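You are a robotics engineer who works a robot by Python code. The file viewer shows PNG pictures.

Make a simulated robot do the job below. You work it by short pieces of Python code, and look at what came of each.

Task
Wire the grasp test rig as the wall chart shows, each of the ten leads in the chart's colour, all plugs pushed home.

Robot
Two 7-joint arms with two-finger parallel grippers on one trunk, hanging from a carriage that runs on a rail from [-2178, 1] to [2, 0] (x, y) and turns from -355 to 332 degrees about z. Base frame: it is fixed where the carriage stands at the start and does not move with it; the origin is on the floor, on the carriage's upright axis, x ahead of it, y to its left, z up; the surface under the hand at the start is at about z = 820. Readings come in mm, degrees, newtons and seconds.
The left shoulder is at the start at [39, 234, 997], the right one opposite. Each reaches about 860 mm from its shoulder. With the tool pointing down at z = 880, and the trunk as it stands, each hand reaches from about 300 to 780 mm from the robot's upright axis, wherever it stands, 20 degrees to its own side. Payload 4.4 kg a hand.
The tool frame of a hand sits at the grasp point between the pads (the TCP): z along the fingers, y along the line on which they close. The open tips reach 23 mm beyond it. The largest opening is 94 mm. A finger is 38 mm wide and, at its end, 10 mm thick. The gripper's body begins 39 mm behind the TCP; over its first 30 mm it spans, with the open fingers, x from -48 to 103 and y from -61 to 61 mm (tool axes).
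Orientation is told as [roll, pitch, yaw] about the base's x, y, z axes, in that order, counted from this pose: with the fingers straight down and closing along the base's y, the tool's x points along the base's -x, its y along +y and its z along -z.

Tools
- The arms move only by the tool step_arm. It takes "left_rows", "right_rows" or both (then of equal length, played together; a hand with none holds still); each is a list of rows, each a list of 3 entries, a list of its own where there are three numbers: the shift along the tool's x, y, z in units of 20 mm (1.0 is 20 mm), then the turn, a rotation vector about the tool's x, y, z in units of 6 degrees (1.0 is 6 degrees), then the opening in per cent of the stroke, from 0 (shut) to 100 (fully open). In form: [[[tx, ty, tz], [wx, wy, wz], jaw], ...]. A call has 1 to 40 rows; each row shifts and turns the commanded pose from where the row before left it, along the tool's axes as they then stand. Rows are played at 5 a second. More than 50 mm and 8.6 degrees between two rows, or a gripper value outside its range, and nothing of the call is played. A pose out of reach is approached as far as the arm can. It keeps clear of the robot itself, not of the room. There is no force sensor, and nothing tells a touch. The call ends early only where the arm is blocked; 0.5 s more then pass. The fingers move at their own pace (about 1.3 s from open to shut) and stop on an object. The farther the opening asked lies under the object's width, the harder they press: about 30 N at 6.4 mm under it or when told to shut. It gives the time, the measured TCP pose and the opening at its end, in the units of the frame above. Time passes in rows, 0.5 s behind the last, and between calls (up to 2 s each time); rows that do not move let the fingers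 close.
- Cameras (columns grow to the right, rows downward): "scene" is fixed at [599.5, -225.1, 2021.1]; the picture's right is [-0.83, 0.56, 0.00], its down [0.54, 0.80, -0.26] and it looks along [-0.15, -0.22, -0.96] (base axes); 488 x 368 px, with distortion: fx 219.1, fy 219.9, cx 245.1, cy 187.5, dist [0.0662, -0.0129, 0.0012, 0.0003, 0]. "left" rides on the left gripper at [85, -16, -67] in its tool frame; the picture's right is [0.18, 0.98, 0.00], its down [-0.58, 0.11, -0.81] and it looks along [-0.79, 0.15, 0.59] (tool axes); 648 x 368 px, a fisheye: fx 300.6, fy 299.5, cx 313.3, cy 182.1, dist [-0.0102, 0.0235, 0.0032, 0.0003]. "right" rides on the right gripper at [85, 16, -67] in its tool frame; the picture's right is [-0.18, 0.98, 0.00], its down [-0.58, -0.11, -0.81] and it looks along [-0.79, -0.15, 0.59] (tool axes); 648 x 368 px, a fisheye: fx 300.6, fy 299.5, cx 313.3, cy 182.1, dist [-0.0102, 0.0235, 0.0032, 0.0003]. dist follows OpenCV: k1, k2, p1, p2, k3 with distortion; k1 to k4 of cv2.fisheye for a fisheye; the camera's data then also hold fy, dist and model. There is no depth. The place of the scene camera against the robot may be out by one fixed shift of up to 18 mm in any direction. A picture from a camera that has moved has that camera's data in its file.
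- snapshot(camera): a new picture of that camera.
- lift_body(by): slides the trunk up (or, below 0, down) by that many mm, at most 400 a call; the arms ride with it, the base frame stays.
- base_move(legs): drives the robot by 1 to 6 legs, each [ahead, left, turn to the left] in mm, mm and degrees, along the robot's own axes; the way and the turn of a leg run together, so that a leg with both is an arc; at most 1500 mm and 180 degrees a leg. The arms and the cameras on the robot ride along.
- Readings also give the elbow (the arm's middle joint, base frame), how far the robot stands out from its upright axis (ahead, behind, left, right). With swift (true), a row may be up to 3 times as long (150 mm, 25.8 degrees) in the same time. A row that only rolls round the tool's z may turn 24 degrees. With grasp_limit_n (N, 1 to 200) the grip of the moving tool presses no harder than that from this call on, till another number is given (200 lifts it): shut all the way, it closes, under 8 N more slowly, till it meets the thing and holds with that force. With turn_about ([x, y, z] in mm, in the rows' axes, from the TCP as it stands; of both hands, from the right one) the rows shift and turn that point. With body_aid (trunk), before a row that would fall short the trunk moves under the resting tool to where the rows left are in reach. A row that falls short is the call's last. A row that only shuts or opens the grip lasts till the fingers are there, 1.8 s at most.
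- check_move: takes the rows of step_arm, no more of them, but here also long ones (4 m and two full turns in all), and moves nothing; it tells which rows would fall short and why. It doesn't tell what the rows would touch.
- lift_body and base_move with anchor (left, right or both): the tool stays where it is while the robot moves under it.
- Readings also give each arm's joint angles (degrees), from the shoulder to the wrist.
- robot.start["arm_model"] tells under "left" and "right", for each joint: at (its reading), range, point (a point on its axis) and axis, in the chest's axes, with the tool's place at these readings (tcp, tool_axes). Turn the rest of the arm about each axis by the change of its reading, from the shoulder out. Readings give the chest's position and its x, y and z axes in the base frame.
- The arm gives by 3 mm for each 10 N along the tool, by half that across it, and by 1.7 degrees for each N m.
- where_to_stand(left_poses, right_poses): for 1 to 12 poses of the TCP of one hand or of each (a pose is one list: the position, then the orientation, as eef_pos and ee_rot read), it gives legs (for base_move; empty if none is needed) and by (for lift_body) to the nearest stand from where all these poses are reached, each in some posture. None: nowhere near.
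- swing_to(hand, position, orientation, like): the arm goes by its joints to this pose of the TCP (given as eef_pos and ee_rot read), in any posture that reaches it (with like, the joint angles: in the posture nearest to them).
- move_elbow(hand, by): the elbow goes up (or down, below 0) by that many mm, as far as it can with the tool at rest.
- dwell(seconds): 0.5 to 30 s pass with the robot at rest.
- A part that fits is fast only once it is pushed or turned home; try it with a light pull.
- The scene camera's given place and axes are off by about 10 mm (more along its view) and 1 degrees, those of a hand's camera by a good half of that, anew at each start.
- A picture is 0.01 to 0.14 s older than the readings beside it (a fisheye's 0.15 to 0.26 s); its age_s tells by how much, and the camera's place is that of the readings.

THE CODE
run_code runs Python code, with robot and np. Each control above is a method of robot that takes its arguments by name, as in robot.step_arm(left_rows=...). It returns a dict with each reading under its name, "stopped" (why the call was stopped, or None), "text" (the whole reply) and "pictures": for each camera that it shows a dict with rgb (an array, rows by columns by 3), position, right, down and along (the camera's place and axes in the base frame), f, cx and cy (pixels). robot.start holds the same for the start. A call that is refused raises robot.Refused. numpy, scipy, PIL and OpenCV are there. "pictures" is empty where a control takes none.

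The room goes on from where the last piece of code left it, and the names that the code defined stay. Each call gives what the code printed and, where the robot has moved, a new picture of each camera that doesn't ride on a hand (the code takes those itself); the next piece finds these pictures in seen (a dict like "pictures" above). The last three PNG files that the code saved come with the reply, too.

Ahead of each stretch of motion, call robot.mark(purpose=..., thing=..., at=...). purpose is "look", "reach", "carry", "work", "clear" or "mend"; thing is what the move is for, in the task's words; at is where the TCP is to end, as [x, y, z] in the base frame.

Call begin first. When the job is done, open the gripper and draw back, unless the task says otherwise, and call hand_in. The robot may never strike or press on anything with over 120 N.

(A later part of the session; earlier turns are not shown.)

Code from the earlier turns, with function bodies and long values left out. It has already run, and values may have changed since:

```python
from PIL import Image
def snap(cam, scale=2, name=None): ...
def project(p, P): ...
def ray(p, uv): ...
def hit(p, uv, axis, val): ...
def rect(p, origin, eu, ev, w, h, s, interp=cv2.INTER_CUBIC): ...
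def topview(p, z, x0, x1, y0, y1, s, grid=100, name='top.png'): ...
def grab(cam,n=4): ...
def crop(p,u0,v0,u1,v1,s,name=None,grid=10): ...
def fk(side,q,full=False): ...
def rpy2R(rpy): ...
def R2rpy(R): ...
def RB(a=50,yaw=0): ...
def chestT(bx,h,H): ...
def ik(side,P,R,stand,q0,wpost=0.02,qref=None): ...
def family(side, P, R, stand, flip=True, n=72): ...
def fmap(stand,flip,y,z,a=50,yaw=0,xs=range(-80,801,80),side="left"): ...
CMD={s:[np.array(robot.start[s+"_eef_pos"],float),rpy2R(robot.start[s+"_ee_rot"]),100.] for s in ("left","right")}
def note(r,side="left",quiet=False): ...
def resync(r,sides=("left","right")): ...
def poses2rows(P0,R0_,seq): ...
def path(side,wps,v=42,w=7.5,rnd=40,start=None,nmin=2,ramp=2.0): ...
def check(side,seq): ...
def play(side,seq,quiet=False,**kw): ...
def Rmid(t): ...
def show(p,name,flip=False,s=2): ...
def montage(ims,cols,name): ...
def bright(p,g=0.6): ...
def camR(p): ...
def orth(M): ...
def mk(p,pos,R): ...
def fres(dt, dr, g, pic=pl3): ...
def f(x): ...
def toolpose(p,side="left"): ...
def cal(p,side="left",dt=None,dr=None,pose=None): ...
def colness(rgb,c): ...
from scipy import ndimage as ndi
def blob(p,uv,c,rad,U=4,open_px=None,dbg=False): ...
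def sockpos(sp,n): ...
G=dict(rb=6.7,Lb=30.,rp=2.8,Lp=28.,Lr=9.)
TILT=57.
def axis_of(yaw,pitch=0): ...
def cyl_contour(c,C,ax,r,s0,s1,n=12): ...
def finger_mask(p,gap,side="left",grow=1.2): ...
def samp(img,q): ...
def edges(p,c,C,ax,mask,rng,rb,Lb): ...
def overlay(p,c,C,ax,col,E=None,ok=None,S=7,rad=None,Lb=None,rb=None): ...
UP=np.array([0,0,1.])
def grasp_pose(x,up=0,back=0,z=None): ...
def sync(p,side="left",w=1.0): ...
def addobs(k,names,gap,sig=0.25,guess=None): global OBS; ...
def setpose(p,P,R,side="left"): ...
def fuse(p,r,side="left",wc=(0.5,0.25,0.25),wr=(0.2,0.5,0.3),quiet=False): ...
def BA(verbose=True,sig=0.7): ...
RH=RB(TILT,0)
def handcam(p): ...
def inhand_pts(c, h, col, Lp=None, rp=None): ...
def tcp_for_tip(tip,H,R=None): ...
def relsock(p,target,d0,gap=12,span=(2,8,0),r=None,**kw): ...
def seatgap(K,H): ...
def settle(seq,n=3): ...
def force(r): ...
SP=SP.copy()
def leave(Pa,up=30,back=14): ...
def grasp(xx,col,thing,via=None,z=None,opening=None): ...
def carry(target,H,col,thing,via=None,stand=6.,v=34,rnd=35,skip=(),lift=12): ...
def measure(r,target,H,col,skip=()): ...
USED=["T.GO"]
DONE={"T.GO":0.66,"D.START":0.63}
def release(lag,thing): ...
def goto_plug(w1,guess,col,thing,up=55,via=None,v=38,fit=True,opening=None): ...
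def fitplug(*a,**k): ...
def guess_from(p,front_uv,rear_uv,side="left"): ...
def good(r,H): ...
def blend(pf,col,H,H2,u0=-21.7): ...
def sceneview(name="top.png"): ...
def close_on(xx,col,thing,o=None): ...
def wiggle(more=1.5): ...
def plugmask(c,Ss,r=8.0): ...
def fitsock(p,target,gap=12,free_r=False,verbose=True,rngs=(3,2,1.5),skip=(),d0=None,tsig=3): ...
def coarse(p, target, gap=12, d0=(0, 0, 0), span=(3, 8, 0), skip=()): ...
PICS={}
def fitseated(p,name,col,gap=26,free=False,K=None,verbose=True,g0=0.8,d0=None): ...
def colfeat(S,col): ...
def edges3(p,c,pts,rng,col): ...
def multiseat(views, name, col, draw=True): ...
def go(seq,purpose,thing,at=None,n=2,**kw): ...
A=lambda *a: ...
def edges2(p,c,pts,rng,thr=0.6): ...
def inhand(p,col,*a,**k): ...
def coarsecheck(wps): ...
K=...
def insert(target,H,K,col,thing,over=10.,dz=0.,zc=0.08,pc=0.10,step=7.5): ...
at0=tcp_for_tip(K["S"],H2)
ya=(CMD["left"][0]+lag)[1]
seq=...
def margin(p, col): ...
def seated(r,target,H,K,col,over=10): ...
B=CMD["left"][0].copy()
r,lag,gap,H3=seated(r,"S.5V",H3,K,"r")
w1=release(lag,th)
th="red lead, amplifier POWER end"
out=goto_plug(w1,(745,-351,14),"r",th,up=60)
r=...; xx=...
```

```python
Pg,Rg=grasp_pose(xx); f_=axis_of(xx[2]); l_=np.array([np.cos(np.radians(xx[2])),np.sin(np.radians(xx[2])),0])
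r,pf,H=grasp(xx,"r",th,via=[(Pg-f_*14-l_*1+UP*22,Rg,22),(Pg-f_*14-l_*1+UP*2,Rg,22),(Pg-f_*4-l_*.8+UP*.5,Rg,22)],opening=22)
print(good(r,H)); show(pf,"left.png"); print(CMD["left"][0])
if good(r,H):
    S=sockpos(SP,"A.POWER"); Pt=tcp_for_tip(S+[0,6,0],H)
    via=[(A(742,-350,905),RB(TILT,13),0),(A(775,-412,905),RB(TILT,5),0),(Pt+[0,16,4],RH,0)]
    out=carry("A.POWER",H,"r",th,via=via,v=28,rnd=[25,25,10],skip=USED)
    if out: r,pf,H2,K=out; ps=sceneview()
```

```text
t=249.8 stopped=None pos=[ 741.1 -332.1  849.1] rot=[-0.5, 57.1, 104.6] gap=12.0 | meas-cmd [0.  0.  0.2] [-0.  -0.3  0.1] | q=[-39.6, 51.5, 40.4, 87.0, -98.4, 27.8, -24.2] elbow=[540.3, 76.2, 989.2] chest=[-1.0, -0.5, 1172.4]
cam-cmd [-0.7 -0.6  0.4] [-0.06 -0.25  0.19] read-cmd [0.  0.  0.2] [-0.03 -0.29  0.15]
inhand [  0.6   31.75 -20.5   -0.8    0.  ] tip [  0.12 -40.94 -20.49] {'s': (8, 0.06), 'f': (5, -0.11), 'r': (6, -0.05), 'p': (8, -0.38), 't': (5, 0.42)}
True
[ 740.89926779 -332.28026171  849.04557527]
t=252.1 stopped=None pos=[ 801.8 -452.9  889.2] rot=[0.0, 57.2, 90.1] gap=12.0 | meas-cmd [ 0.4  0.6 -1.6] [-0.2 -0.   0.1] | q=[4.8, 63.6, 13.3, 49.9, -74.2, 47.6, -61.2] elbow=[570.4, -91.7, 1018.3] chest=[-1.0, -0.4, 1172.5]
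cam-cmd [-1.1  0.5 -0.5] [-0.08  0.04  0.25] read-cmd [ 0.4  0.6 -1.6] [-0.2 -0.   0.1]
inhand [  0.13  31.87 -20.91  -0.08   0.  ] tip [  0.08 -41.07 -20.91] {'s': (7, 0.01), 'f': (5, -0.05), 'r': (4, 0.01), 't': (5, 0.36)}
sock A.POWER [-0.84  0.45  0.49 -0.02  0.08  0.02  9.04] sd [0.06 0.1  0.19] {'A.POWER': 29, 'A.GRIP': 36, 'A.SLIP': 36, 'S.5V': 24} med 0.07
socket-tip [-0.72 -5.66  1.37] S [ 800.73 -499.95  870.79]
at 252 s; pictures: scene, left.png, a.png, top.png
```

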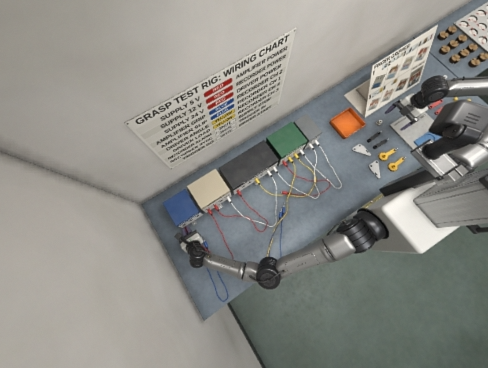

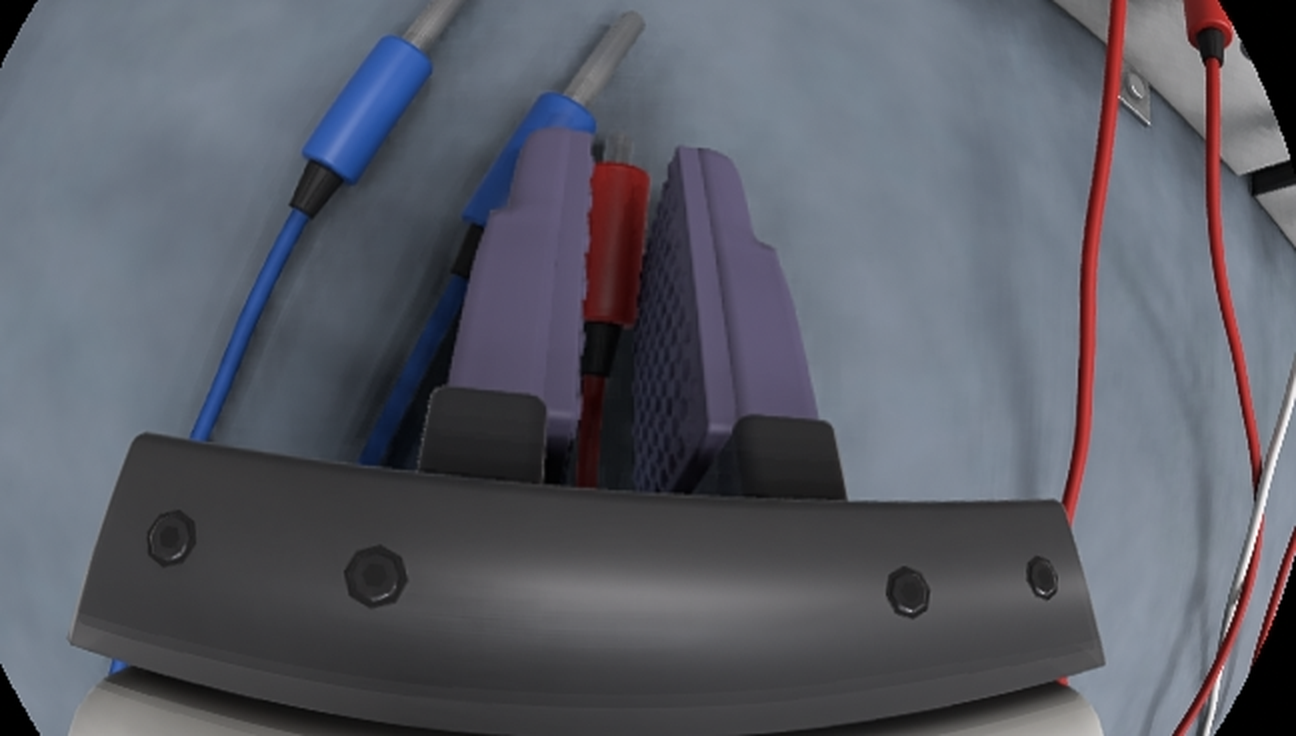

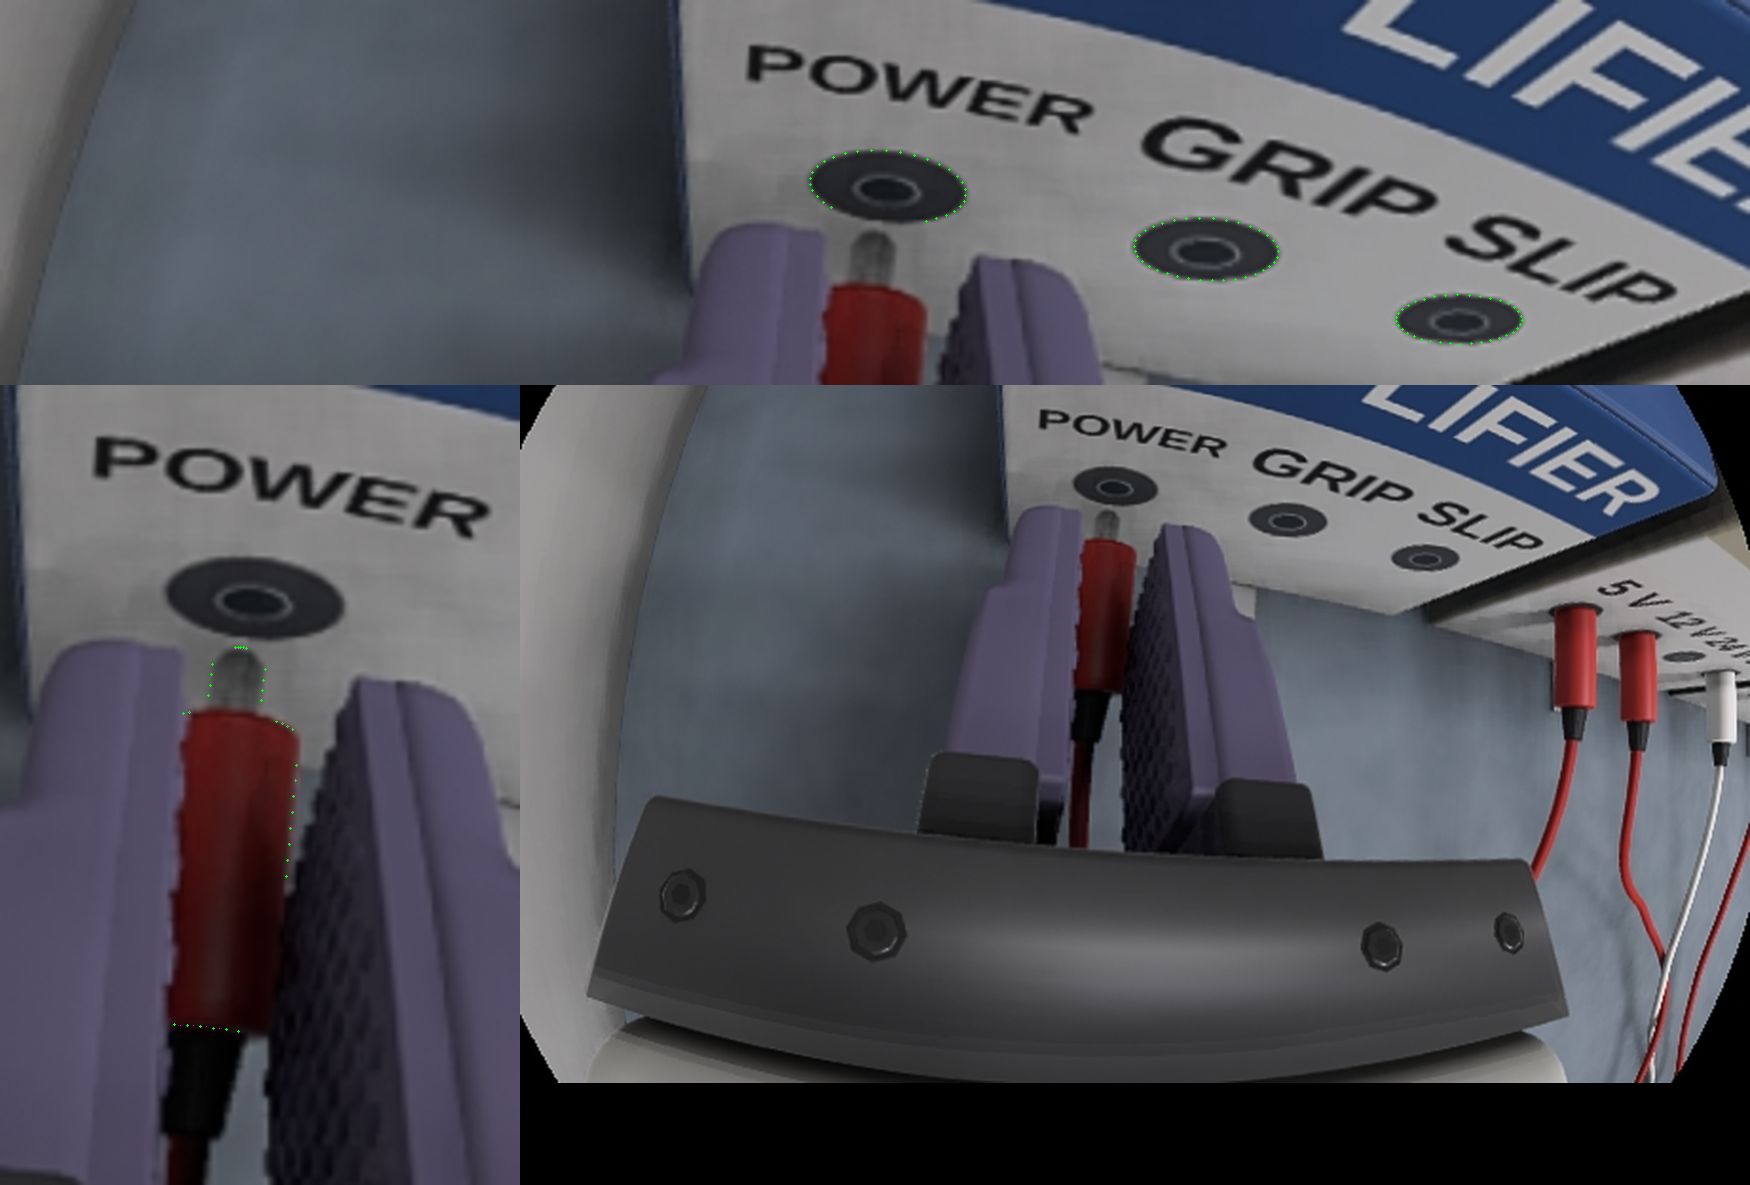

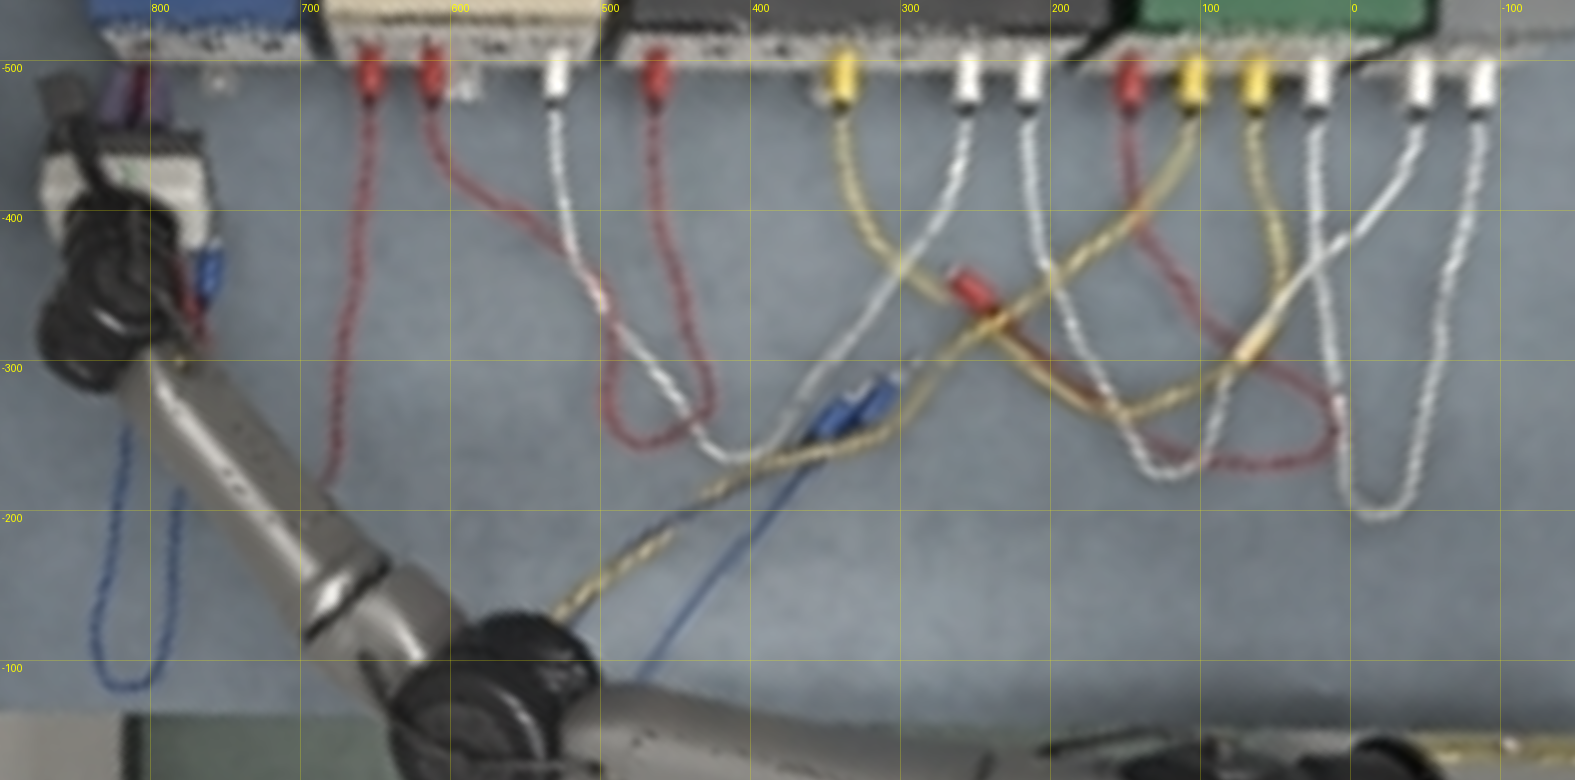

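```python
def enter(target,H,K,col,thing,d1=5.5,dz=0.3):
    S=K["S"]+[0,0,dz]; Lp=G["Lr"] if col=="r" else G["Lp"]; P0=CMD["left"][0]
    at=lambda d: tcp_for_tip(S+[0,-d,0],H)
    d0=P0[1]-at(0)[1]; off=np.linalg.norm((P0-at(0))[[0,2]])
    seq=([(at(-d0+0.8),RH,0)] if off>1.2 else [])+[(at(min(-2.5,-d0+2.5)),RH,0),(at(1.0),RH,0),(at(d1)+UP*.3,RB(TILT+.2),0)]
    robot.mark(purpose="work",thing=thing,at=[float(v) for v in at(Lp)])
    r=play("left",settle(seq,2))
    out=seated(r,target,H,K,col); act=CMD["left"][0]+out[1]; print("hand relative to the aimed axis",(act-at(0)).round(2))
    return out+(at(0),act)
def press(target,H,K,col,at0,act,over=10.,zc=0.2,step=4.,zoff=0.):
    Lp=G["Lr"] if col=="r" else G["Lp"]; dc=at0[1]-CMD["left"][0][1]; da=at0[1]-act[1]; end=Lp+over+.5
    n=max(2,int(np.ceil((end-dc)/step))); seq=[]
    for d in np.linspace(dc,end,n+1)[1:]:
        lag=np.interp(d,[dc,dc+4,Lp+5,end],[dc-da,5,5,over]) if dc+4<Lp+5 else np.interp(d,[dc,end],[dc-da,over])
        seq.append((A(act[0],at0[1]-d,act[2]+zoff+zc*lag),RB(TILT+lag*.1),0))
    t=check("left",seq)
    if "every row" not in t: print(t); return None
    r=play("left",settle(seq,3)); out=seated(r,target,H,K,col); print("hand z moved",round(float((CMD["left"][0]+out[1]-act)[2]),2)); return out
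H2=blend(pf,"r",H,H2,u0=-22.0)
r,lag,gap,H3,at0,act=enter("A.POWER",H2,K,"r",th)
```

```text
inhand [  0.18  31.96 -21.13  -0.28   0.  ] tip [  0.02 -41.16 -21.13] {'s': (8, 0.02), 'f': (5, -0.08), 'r': (4, -0.02), 't': (5, 0.36)}
t=253.4 stopped=None pos=[ 800.9 -463.   891.4] rot=[-0.2, 57.0, 90.2] gap=12.0 | meas-cmd [ 0.2  1.3 -1.1] [ 0.2 -0.1  0.4] | q=[7.8, 63.6, 11.0, 48.8, -75.2, 47.7, -60.5] elbow=[571.3, -93.6, 1015.5] chest=[-1.5, 1.2, 1171.9]
sock A.POWER [-0.61 -3.17  0.5  -0.02  0.02  0.07  9.03] sd [0.09 0.12 0.22] {'A.POWER': 21, 'A.GRIP': 36, 'A.SLIP': 36, 'S.5V': 25} med 0.09
inhand [  0.26  31.87 -20.91  -0.5 ] front edge, ring margin px [80.6 11. ]
trunk [ 0.04  -0.     0.017] hand minus command [-0.23  3.62 -0.01] FACE minus socket [0.02 7.44 0.78]
hand relative to the aimed axis [-0.23 -1.88  0.29]
at 253 s; pictures: scene, a.png
```

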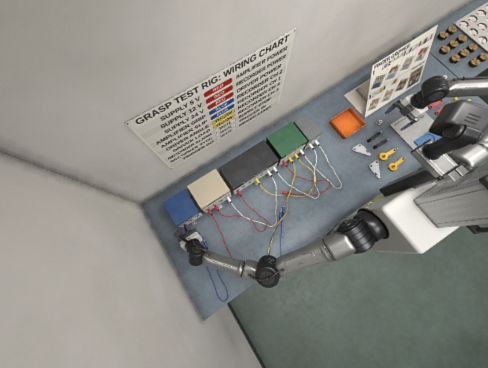

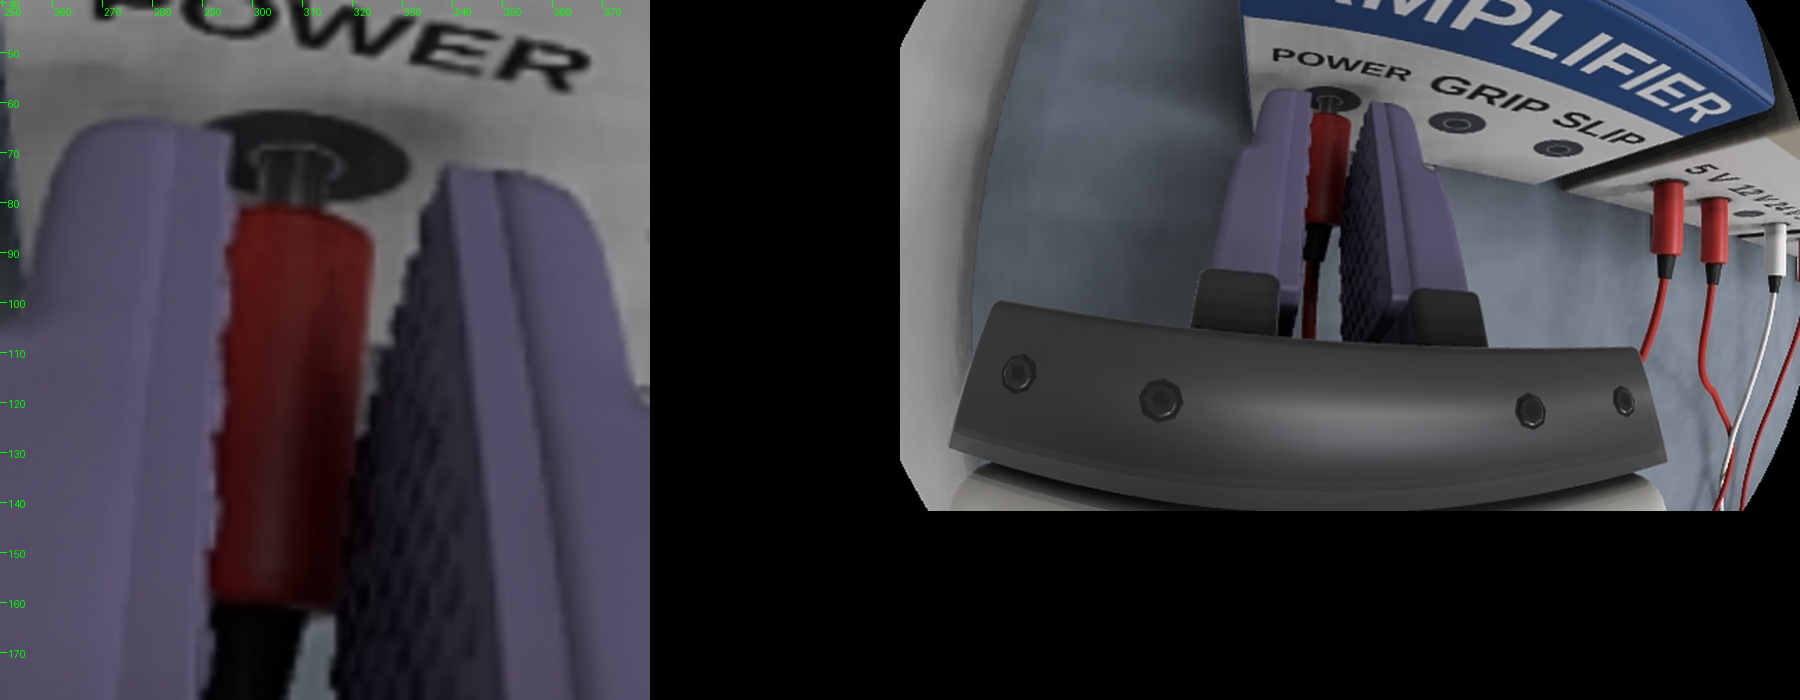

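```python
r,lag,gap,H3=press("A.POWER",H2,K,"r",at0,act,zc=0.17,zoff=-0.2)
ps=sceneview()
```

```text
t=254.9 stopped=None pos=[ 802.  -468.6  892.7] rot=[0.4, 56.6, 90.4] gap=12.0 | meas-cmd [ 1.5  9.9 -1.3] [1.4 0.2 0.1] | q=[12.7, 63.3, 8.0, 46.0, -76.1, 48.7, -61.2] elbow=[570.7, -110.9, 1021.4] chest=[-1.0, 3.2, 1172.1]
sock A.POWER [-1.1  -9.79  2.4  -0.01  0.03  0.02  9.03] sd [0.19 0.15 0.34] {'A.POWER': 10, 'A.GRIP': 28, 'A.SLIP': 36, 'S.5V': 24} med 0.1
inhand [  0.27  31.58 -19.62   0.21] front edge, ring margin px [81.   2.3]
trunk [0.166 0.022 0.017] hand minus command [ 0.25 10.24 -1.91] FACE minus socket [0.32 0.27 1.47]
hand z moved -0.41
at 255 s; pictures: scene, a.png, top.png
```

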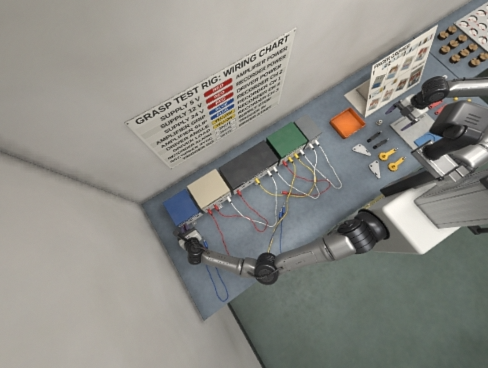

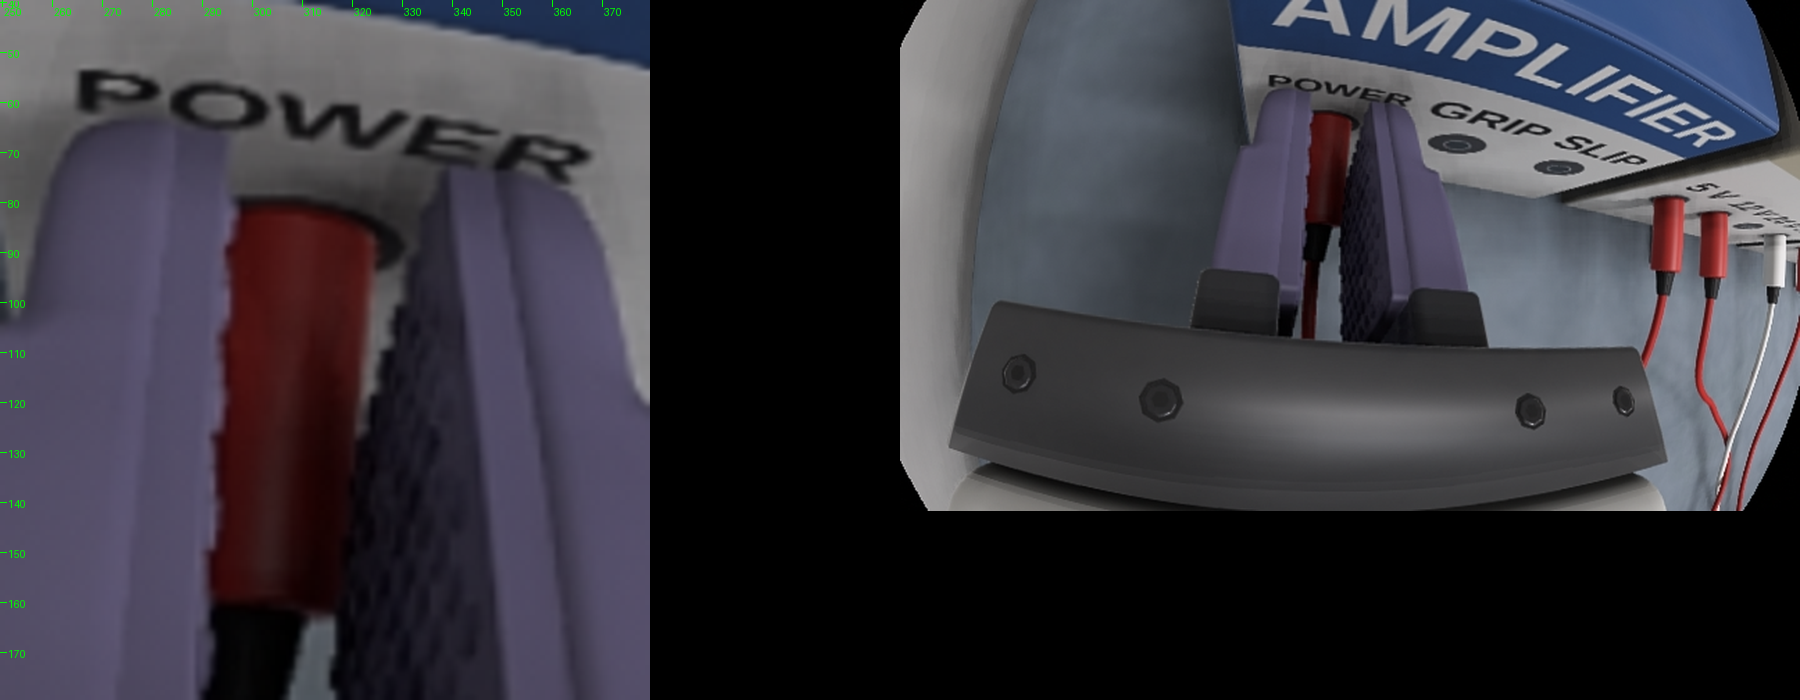

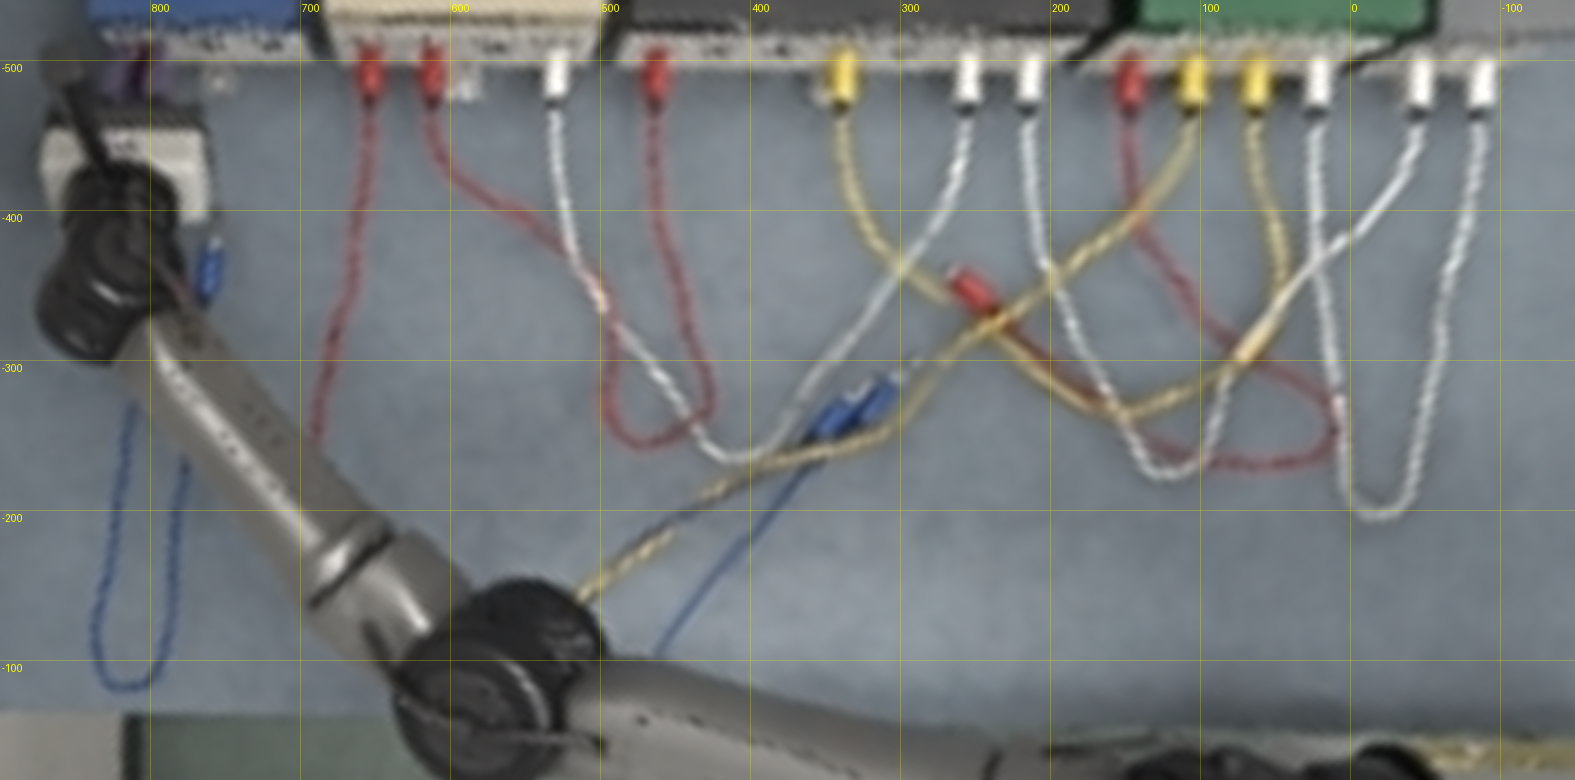

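```python
USED.append("A.POWER"); DONE["A.POWER"]=gap[1]
w1=release(lag,th); th="blue lead, CH 2 end"
out=goto_plug(w1,(785,-318,-3),"b",th,up=66,fit=False)
if out:
    r,plf,xx,pr=out; topview(cal(plf),827,690,860,-440,-260,6,grid=10,name="right.png")
    xa,I=fitplug(plf,(805,-360),-5,"b",26.3); xb,I2=fitplug(plf,(765,-357),-5,"b",26.3); ps=sceneview("a.png")
```

```text
t=258.1 stopped=None pos=[ 786.5 -301.5  914.2] rot=[-0.3, 57.0, 86.9] gap=26.1 | meas-cmd [ 0.6 -1.1 -0.7] [-0.  -0.2  0.2] | q=[-38.2, 55.2, 53.9, 73.6, -71.8, 54.3, -60.1] elbow=[556.8, 57.9, 1007.9] chest=[-1.2, -0.3, 1172.4]
cam-cmd [ 1.6 -0.6  1.3] [-0.11 -0.15  0.13] read-cmd [ 0.6 -1.1 -0.7] [-0.01 -0.16  0.15]
plug b [ 807.05 -355.77   -0.47    7.     29.  ] n [0, 0, 0] med res px nan
plug b [ 764.96 -360.32   -8.9     6.89   29.49] n [22, 6, 5] med res px 0.18
at 258 s; pictures: scene, left.png, right.png, a.png
```

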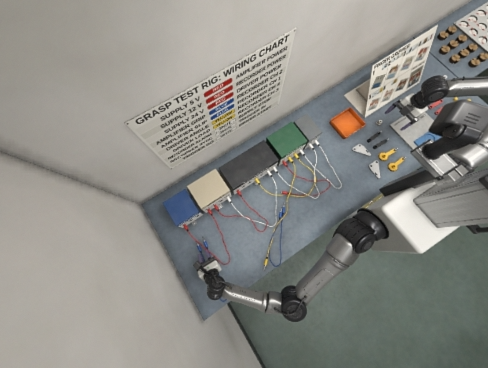

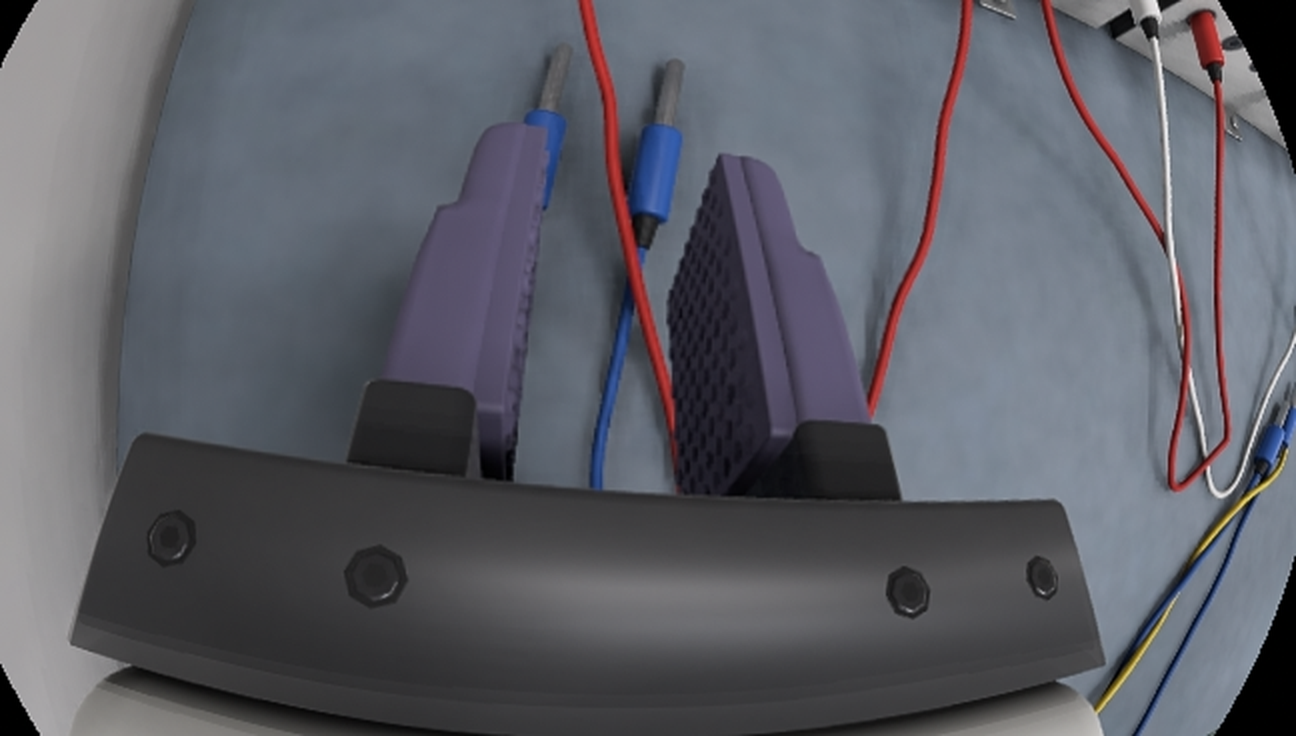

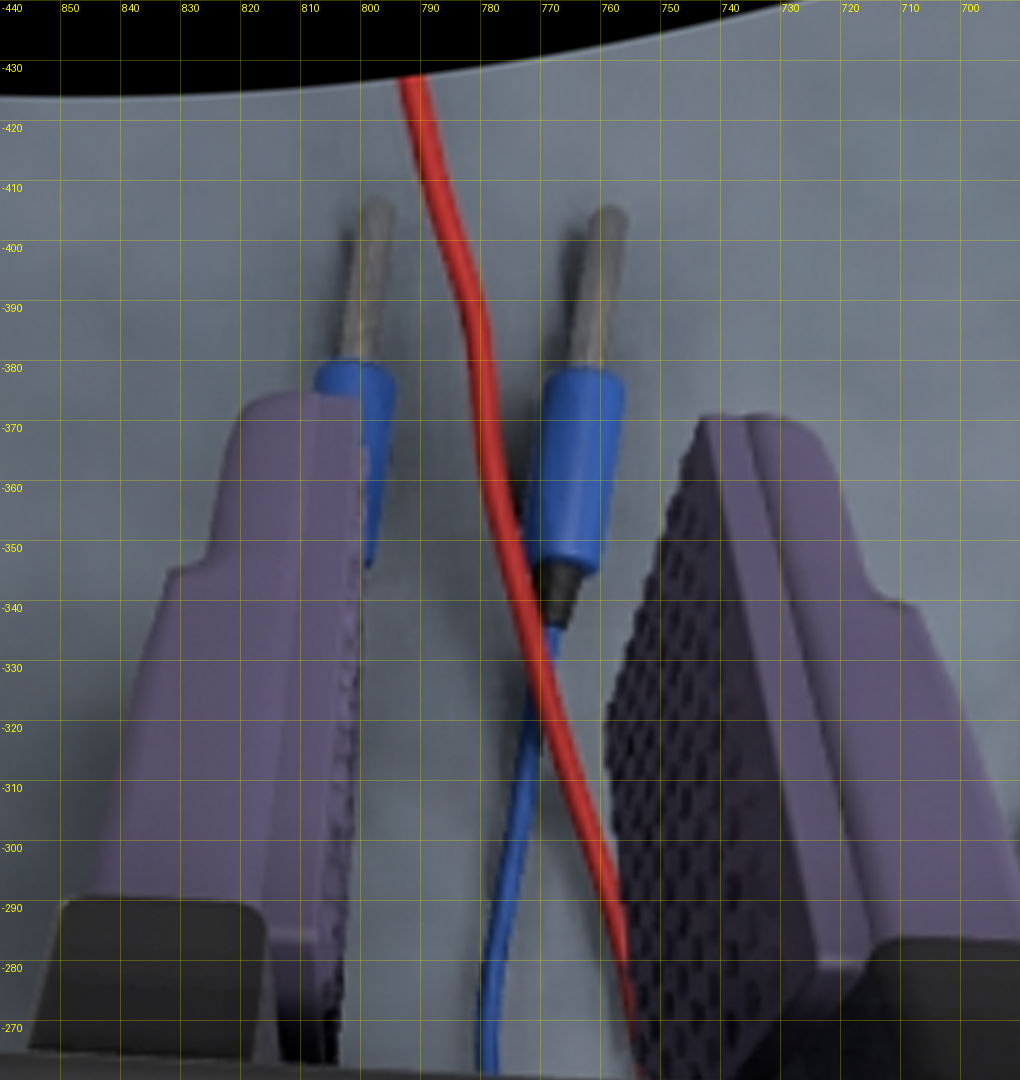

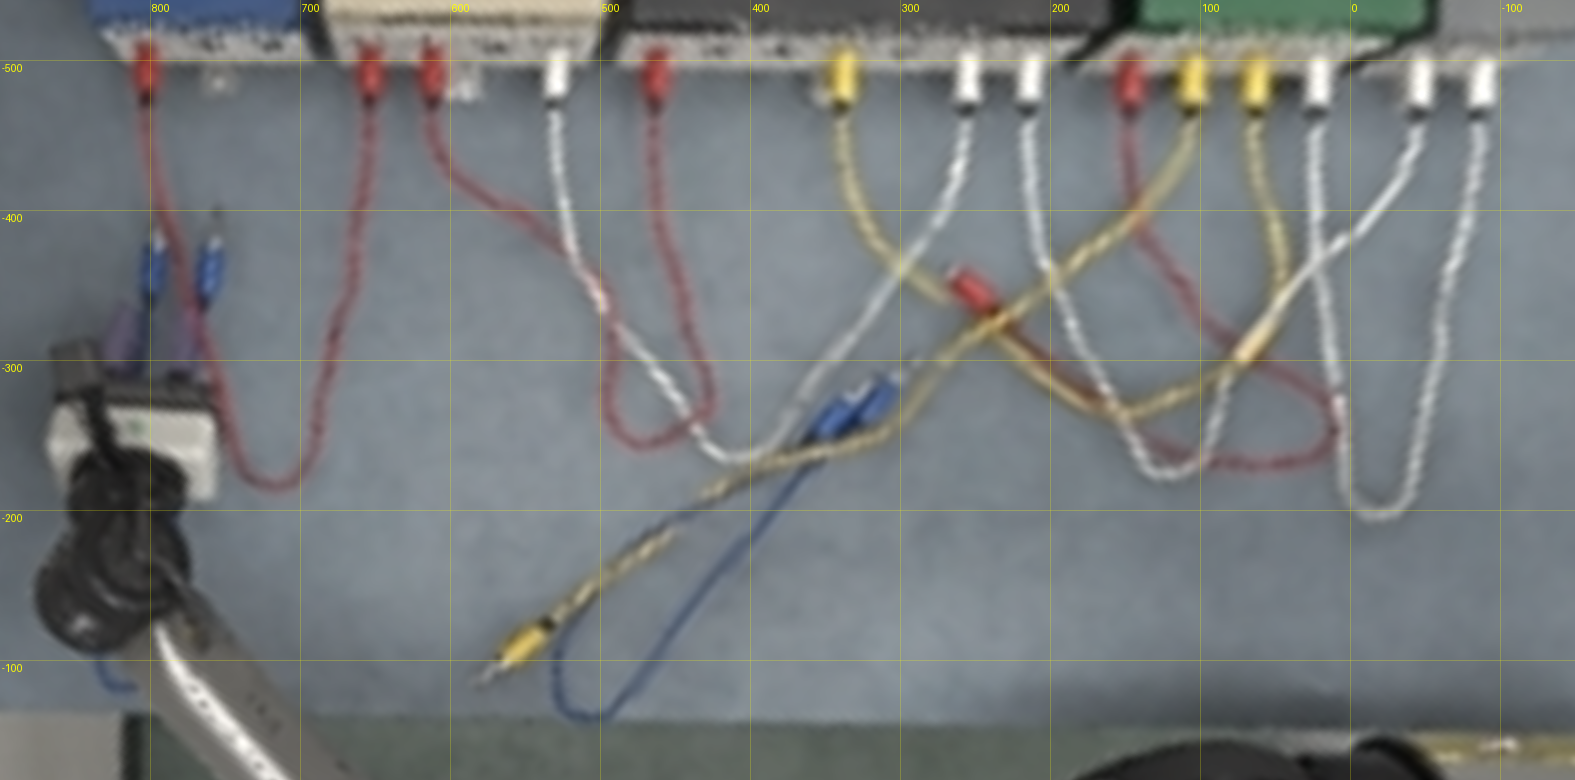

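```python
Pg,Rg=grasp_pose(xb); f_=axis_of(xb[2]); print(Pg)
o=26
wps=[(A(820,-372,900),RB(TILT,-2),o),(A(820,-380,862),RB(TILT,-2),o),(Pg+f_*38+UP*12.5,Rg,o),(Pg+f_*4+UP*12,Rg,o)]
seq=path("left",wps,v=[34,22,14,14],rnd=[14,6,6],ramp=1.5)
r=go(seq,"reach",th,at=Pg)
if r:
    pl=grab("left",4); plf=fuse(pl,r); show(pl,"left.png")
    xx,I=fitplug(plf,xb[:2],xb[2],"b",r["left_finger_gap"],rngs=(8,5,3,2,1.5)); I.resize((450,450)).save("a.png"); ps=sceneview()
```

```text
[ 767.68513346 -342.93303654  848.9       ]
t=261.1 stopped=None pos=[ 766.7 -345.7  860.3] rot=[0.4, 56.8, 81.3] gap=24.0 | meas-cmd [-0.4  1.2 -0.6] [ 0.2  0.2 -0.1] | q=[-25.8, 56.9, 39.0, 65.8, -68.6, 54.6, -69.2] elbow=[556.4, 16.8, 990.2] chest=[-1.1, 0.7, 1171.9]
cam-cmd [-1.5  1.6  0.8] [ 0.31  0.27 -0.3 ] read-cmd [-0.4  1.2 -0.6] [ 0.23  0.19 -0.13]
plug b [ 765.38 -357.92   -7.77    6.96   29.18] n [22, 6, 6] med res px 0.3
at 261 s; pictures: scene, left.png, a.png, top.png
```

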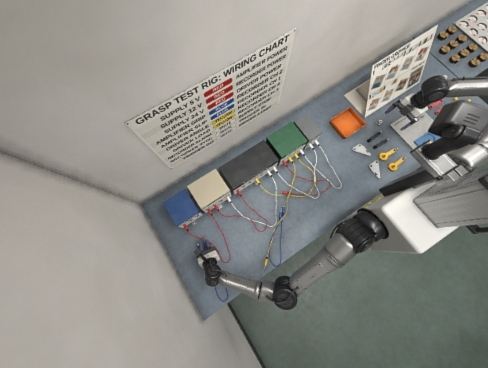

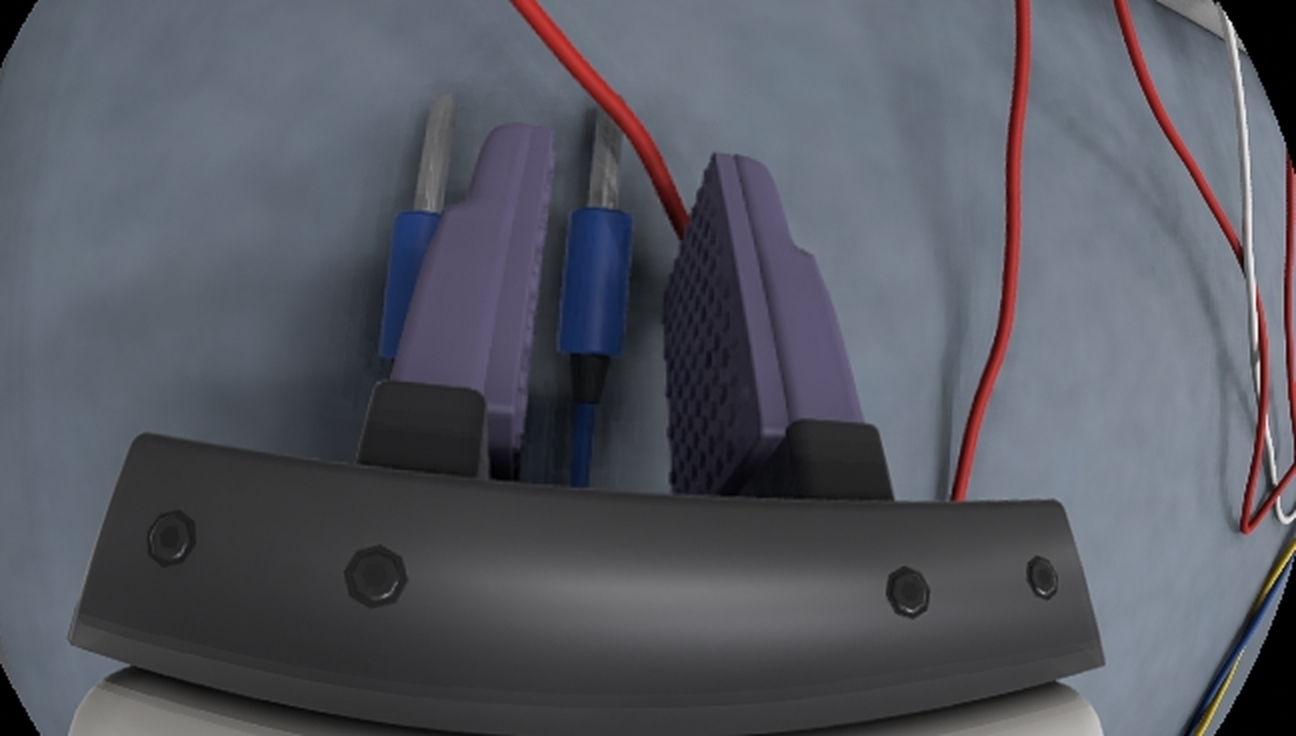

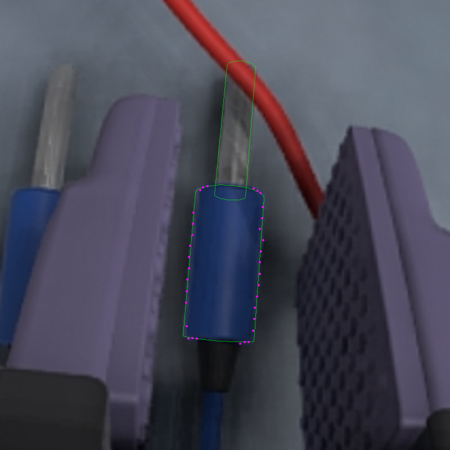

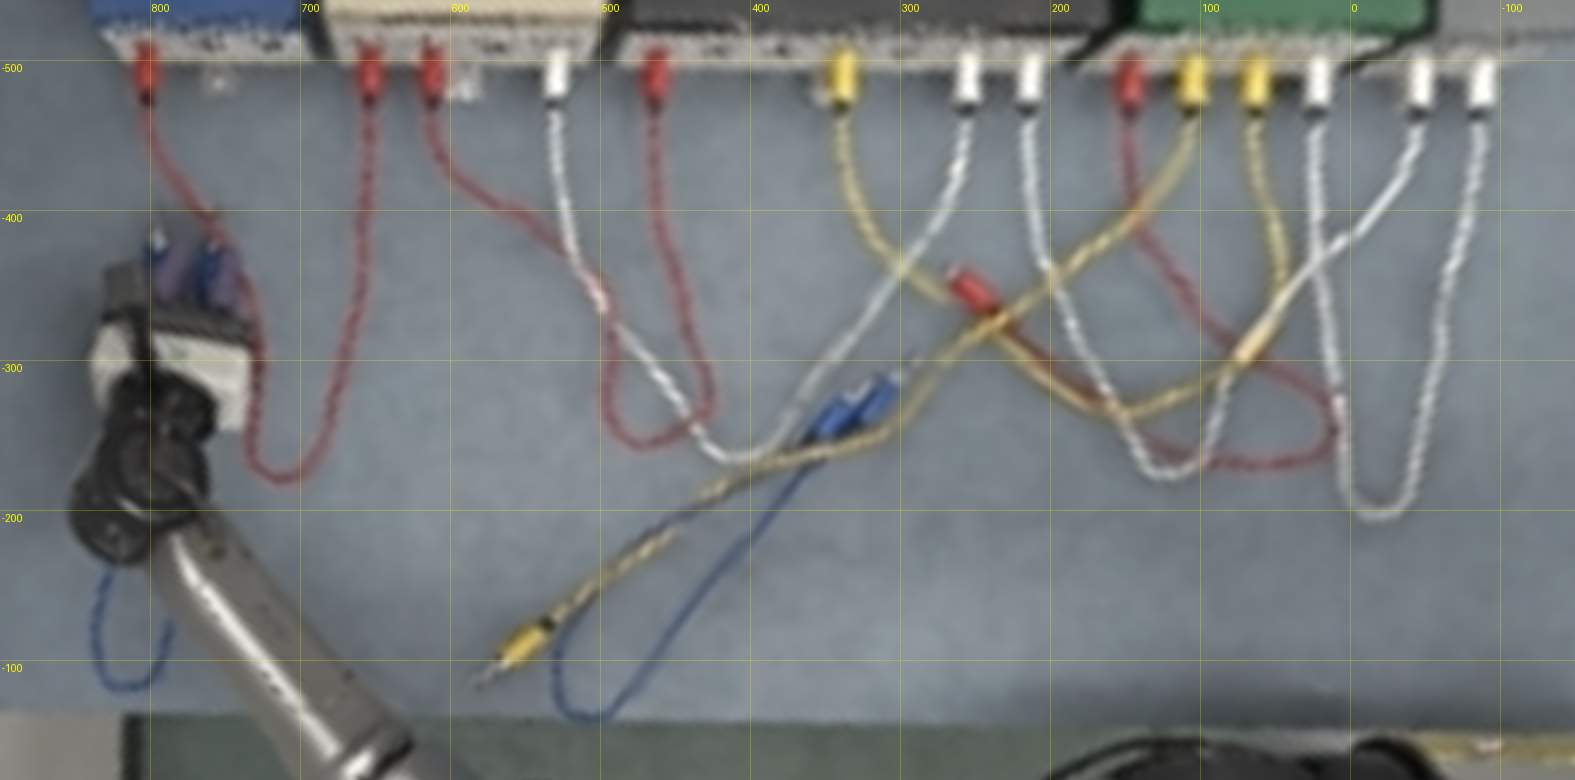

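```python
xx[1]=-358.3
r,pf,H=close_on(xx,"b",th)
print(good(r,H)); show(pf,"left.png"); Pg,Rg=CMD["left"][0].copy(),CMD["left"][1]; print(Pg); f_=axis_of(xx[2])
if good(r,H):
    S=sockpos(SP,"R.CH2"); Pt=tcp_for_tip(S+[0,6,0],H)
    via=[(Pg-f_*32+UP*9,Rg,0),(A(765,-325,965),RB(TILT,-8),0),(A(620,-395,1045),RB(TILT,-8),0),(A(420,-410,975),RH,0),(Pt+[0,16,6],RH,0)]
    out=carry("R.CH2",H,"b",th,via=via,v=30,rnd=[14,45,50,40,12],skip=USED)
    if out: r,pf,H2,K=out; ps=sceneview()
```

```text
t=262.2 stopped=None pos=[ 768.1 -340.3  848.9] rot=[-0.1, 56.8, 82.1] gap=12.4 | meas-cmd [0.3 0.6 0. ] [ 0.2 -0.1 -0. ] | q=[-25.9, 55.6, 38.9, 65.6, -68.9, 53.3, -70.0] elbow=[554.3, 18.3, 984.9] chest=[-1.1, 0.7, 1171.8]
cam-cmd [0.6 1.1 1.3] [ 0.15  0.02 -0.05] read-cmd [0.3 0.6 0. ] [ 0.19 -0.08 -0.04]
inhand [  0.64  32.84 -20.95  -0.12  -0.  ] tip [  0.52 -62.59 -20.95] {'s': (8, -0.28), 'f': (5, -0.21), 'r': (6, -0.01), 'p': (14, 0.15), 't': (5, 0.69)}
True
[ 767.99742628 -340.44282811  849.22691926]
t=267.3 stopped=None pos=[ 390.4 -432.4  891.5] rot=[-0.1, 57.3, 90.0] gap=12.4 | meas-cmd [-0.7 -0.6  0.2] [-0.3 -0.1  0.1] | q=[-18.3, 51.1, 3.9, 129.9, -160.9, 51.1, 37.5] elbow=[526.1, 0.2, 940.3] chest=[-2.5, 0.0, 1172.2]
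cam-cmd [ 0.7 -1.2  0.6] [-0.3  -0.01 -0.02] read-cmd [-0.7 -0.6  0.2] [-0.3  -0.05  0.08]
inhand [  0.5   33.28 -21.79  -0.    -0.  ] tip [  0.5  -63.03 -21.79] {'s': (8, 0.04), 'f': (5, 0.05), 'r': (6, 0.01), 'p': (10, -0.43), 't': (4, -1.19)}
sock R.CH2 [-0.28  0.4  -0.36 -0.05  0.06  0.02  9.03] sd [0.04 0.05 0.07] {'S.STOP': 23, 'R.POWER': 11, 'R.CH1': 22, 'R.CH2': 29, 'R.CH3': 24, 'R.CH4': 36, 'R.ALARM': 24} med 0.06
socket-tip [-0.29 -4.64 -0.  ] S [ 391.32 -500.    869.94]
at 267 s; pictures: scene, left.png, a.png, top.png
```

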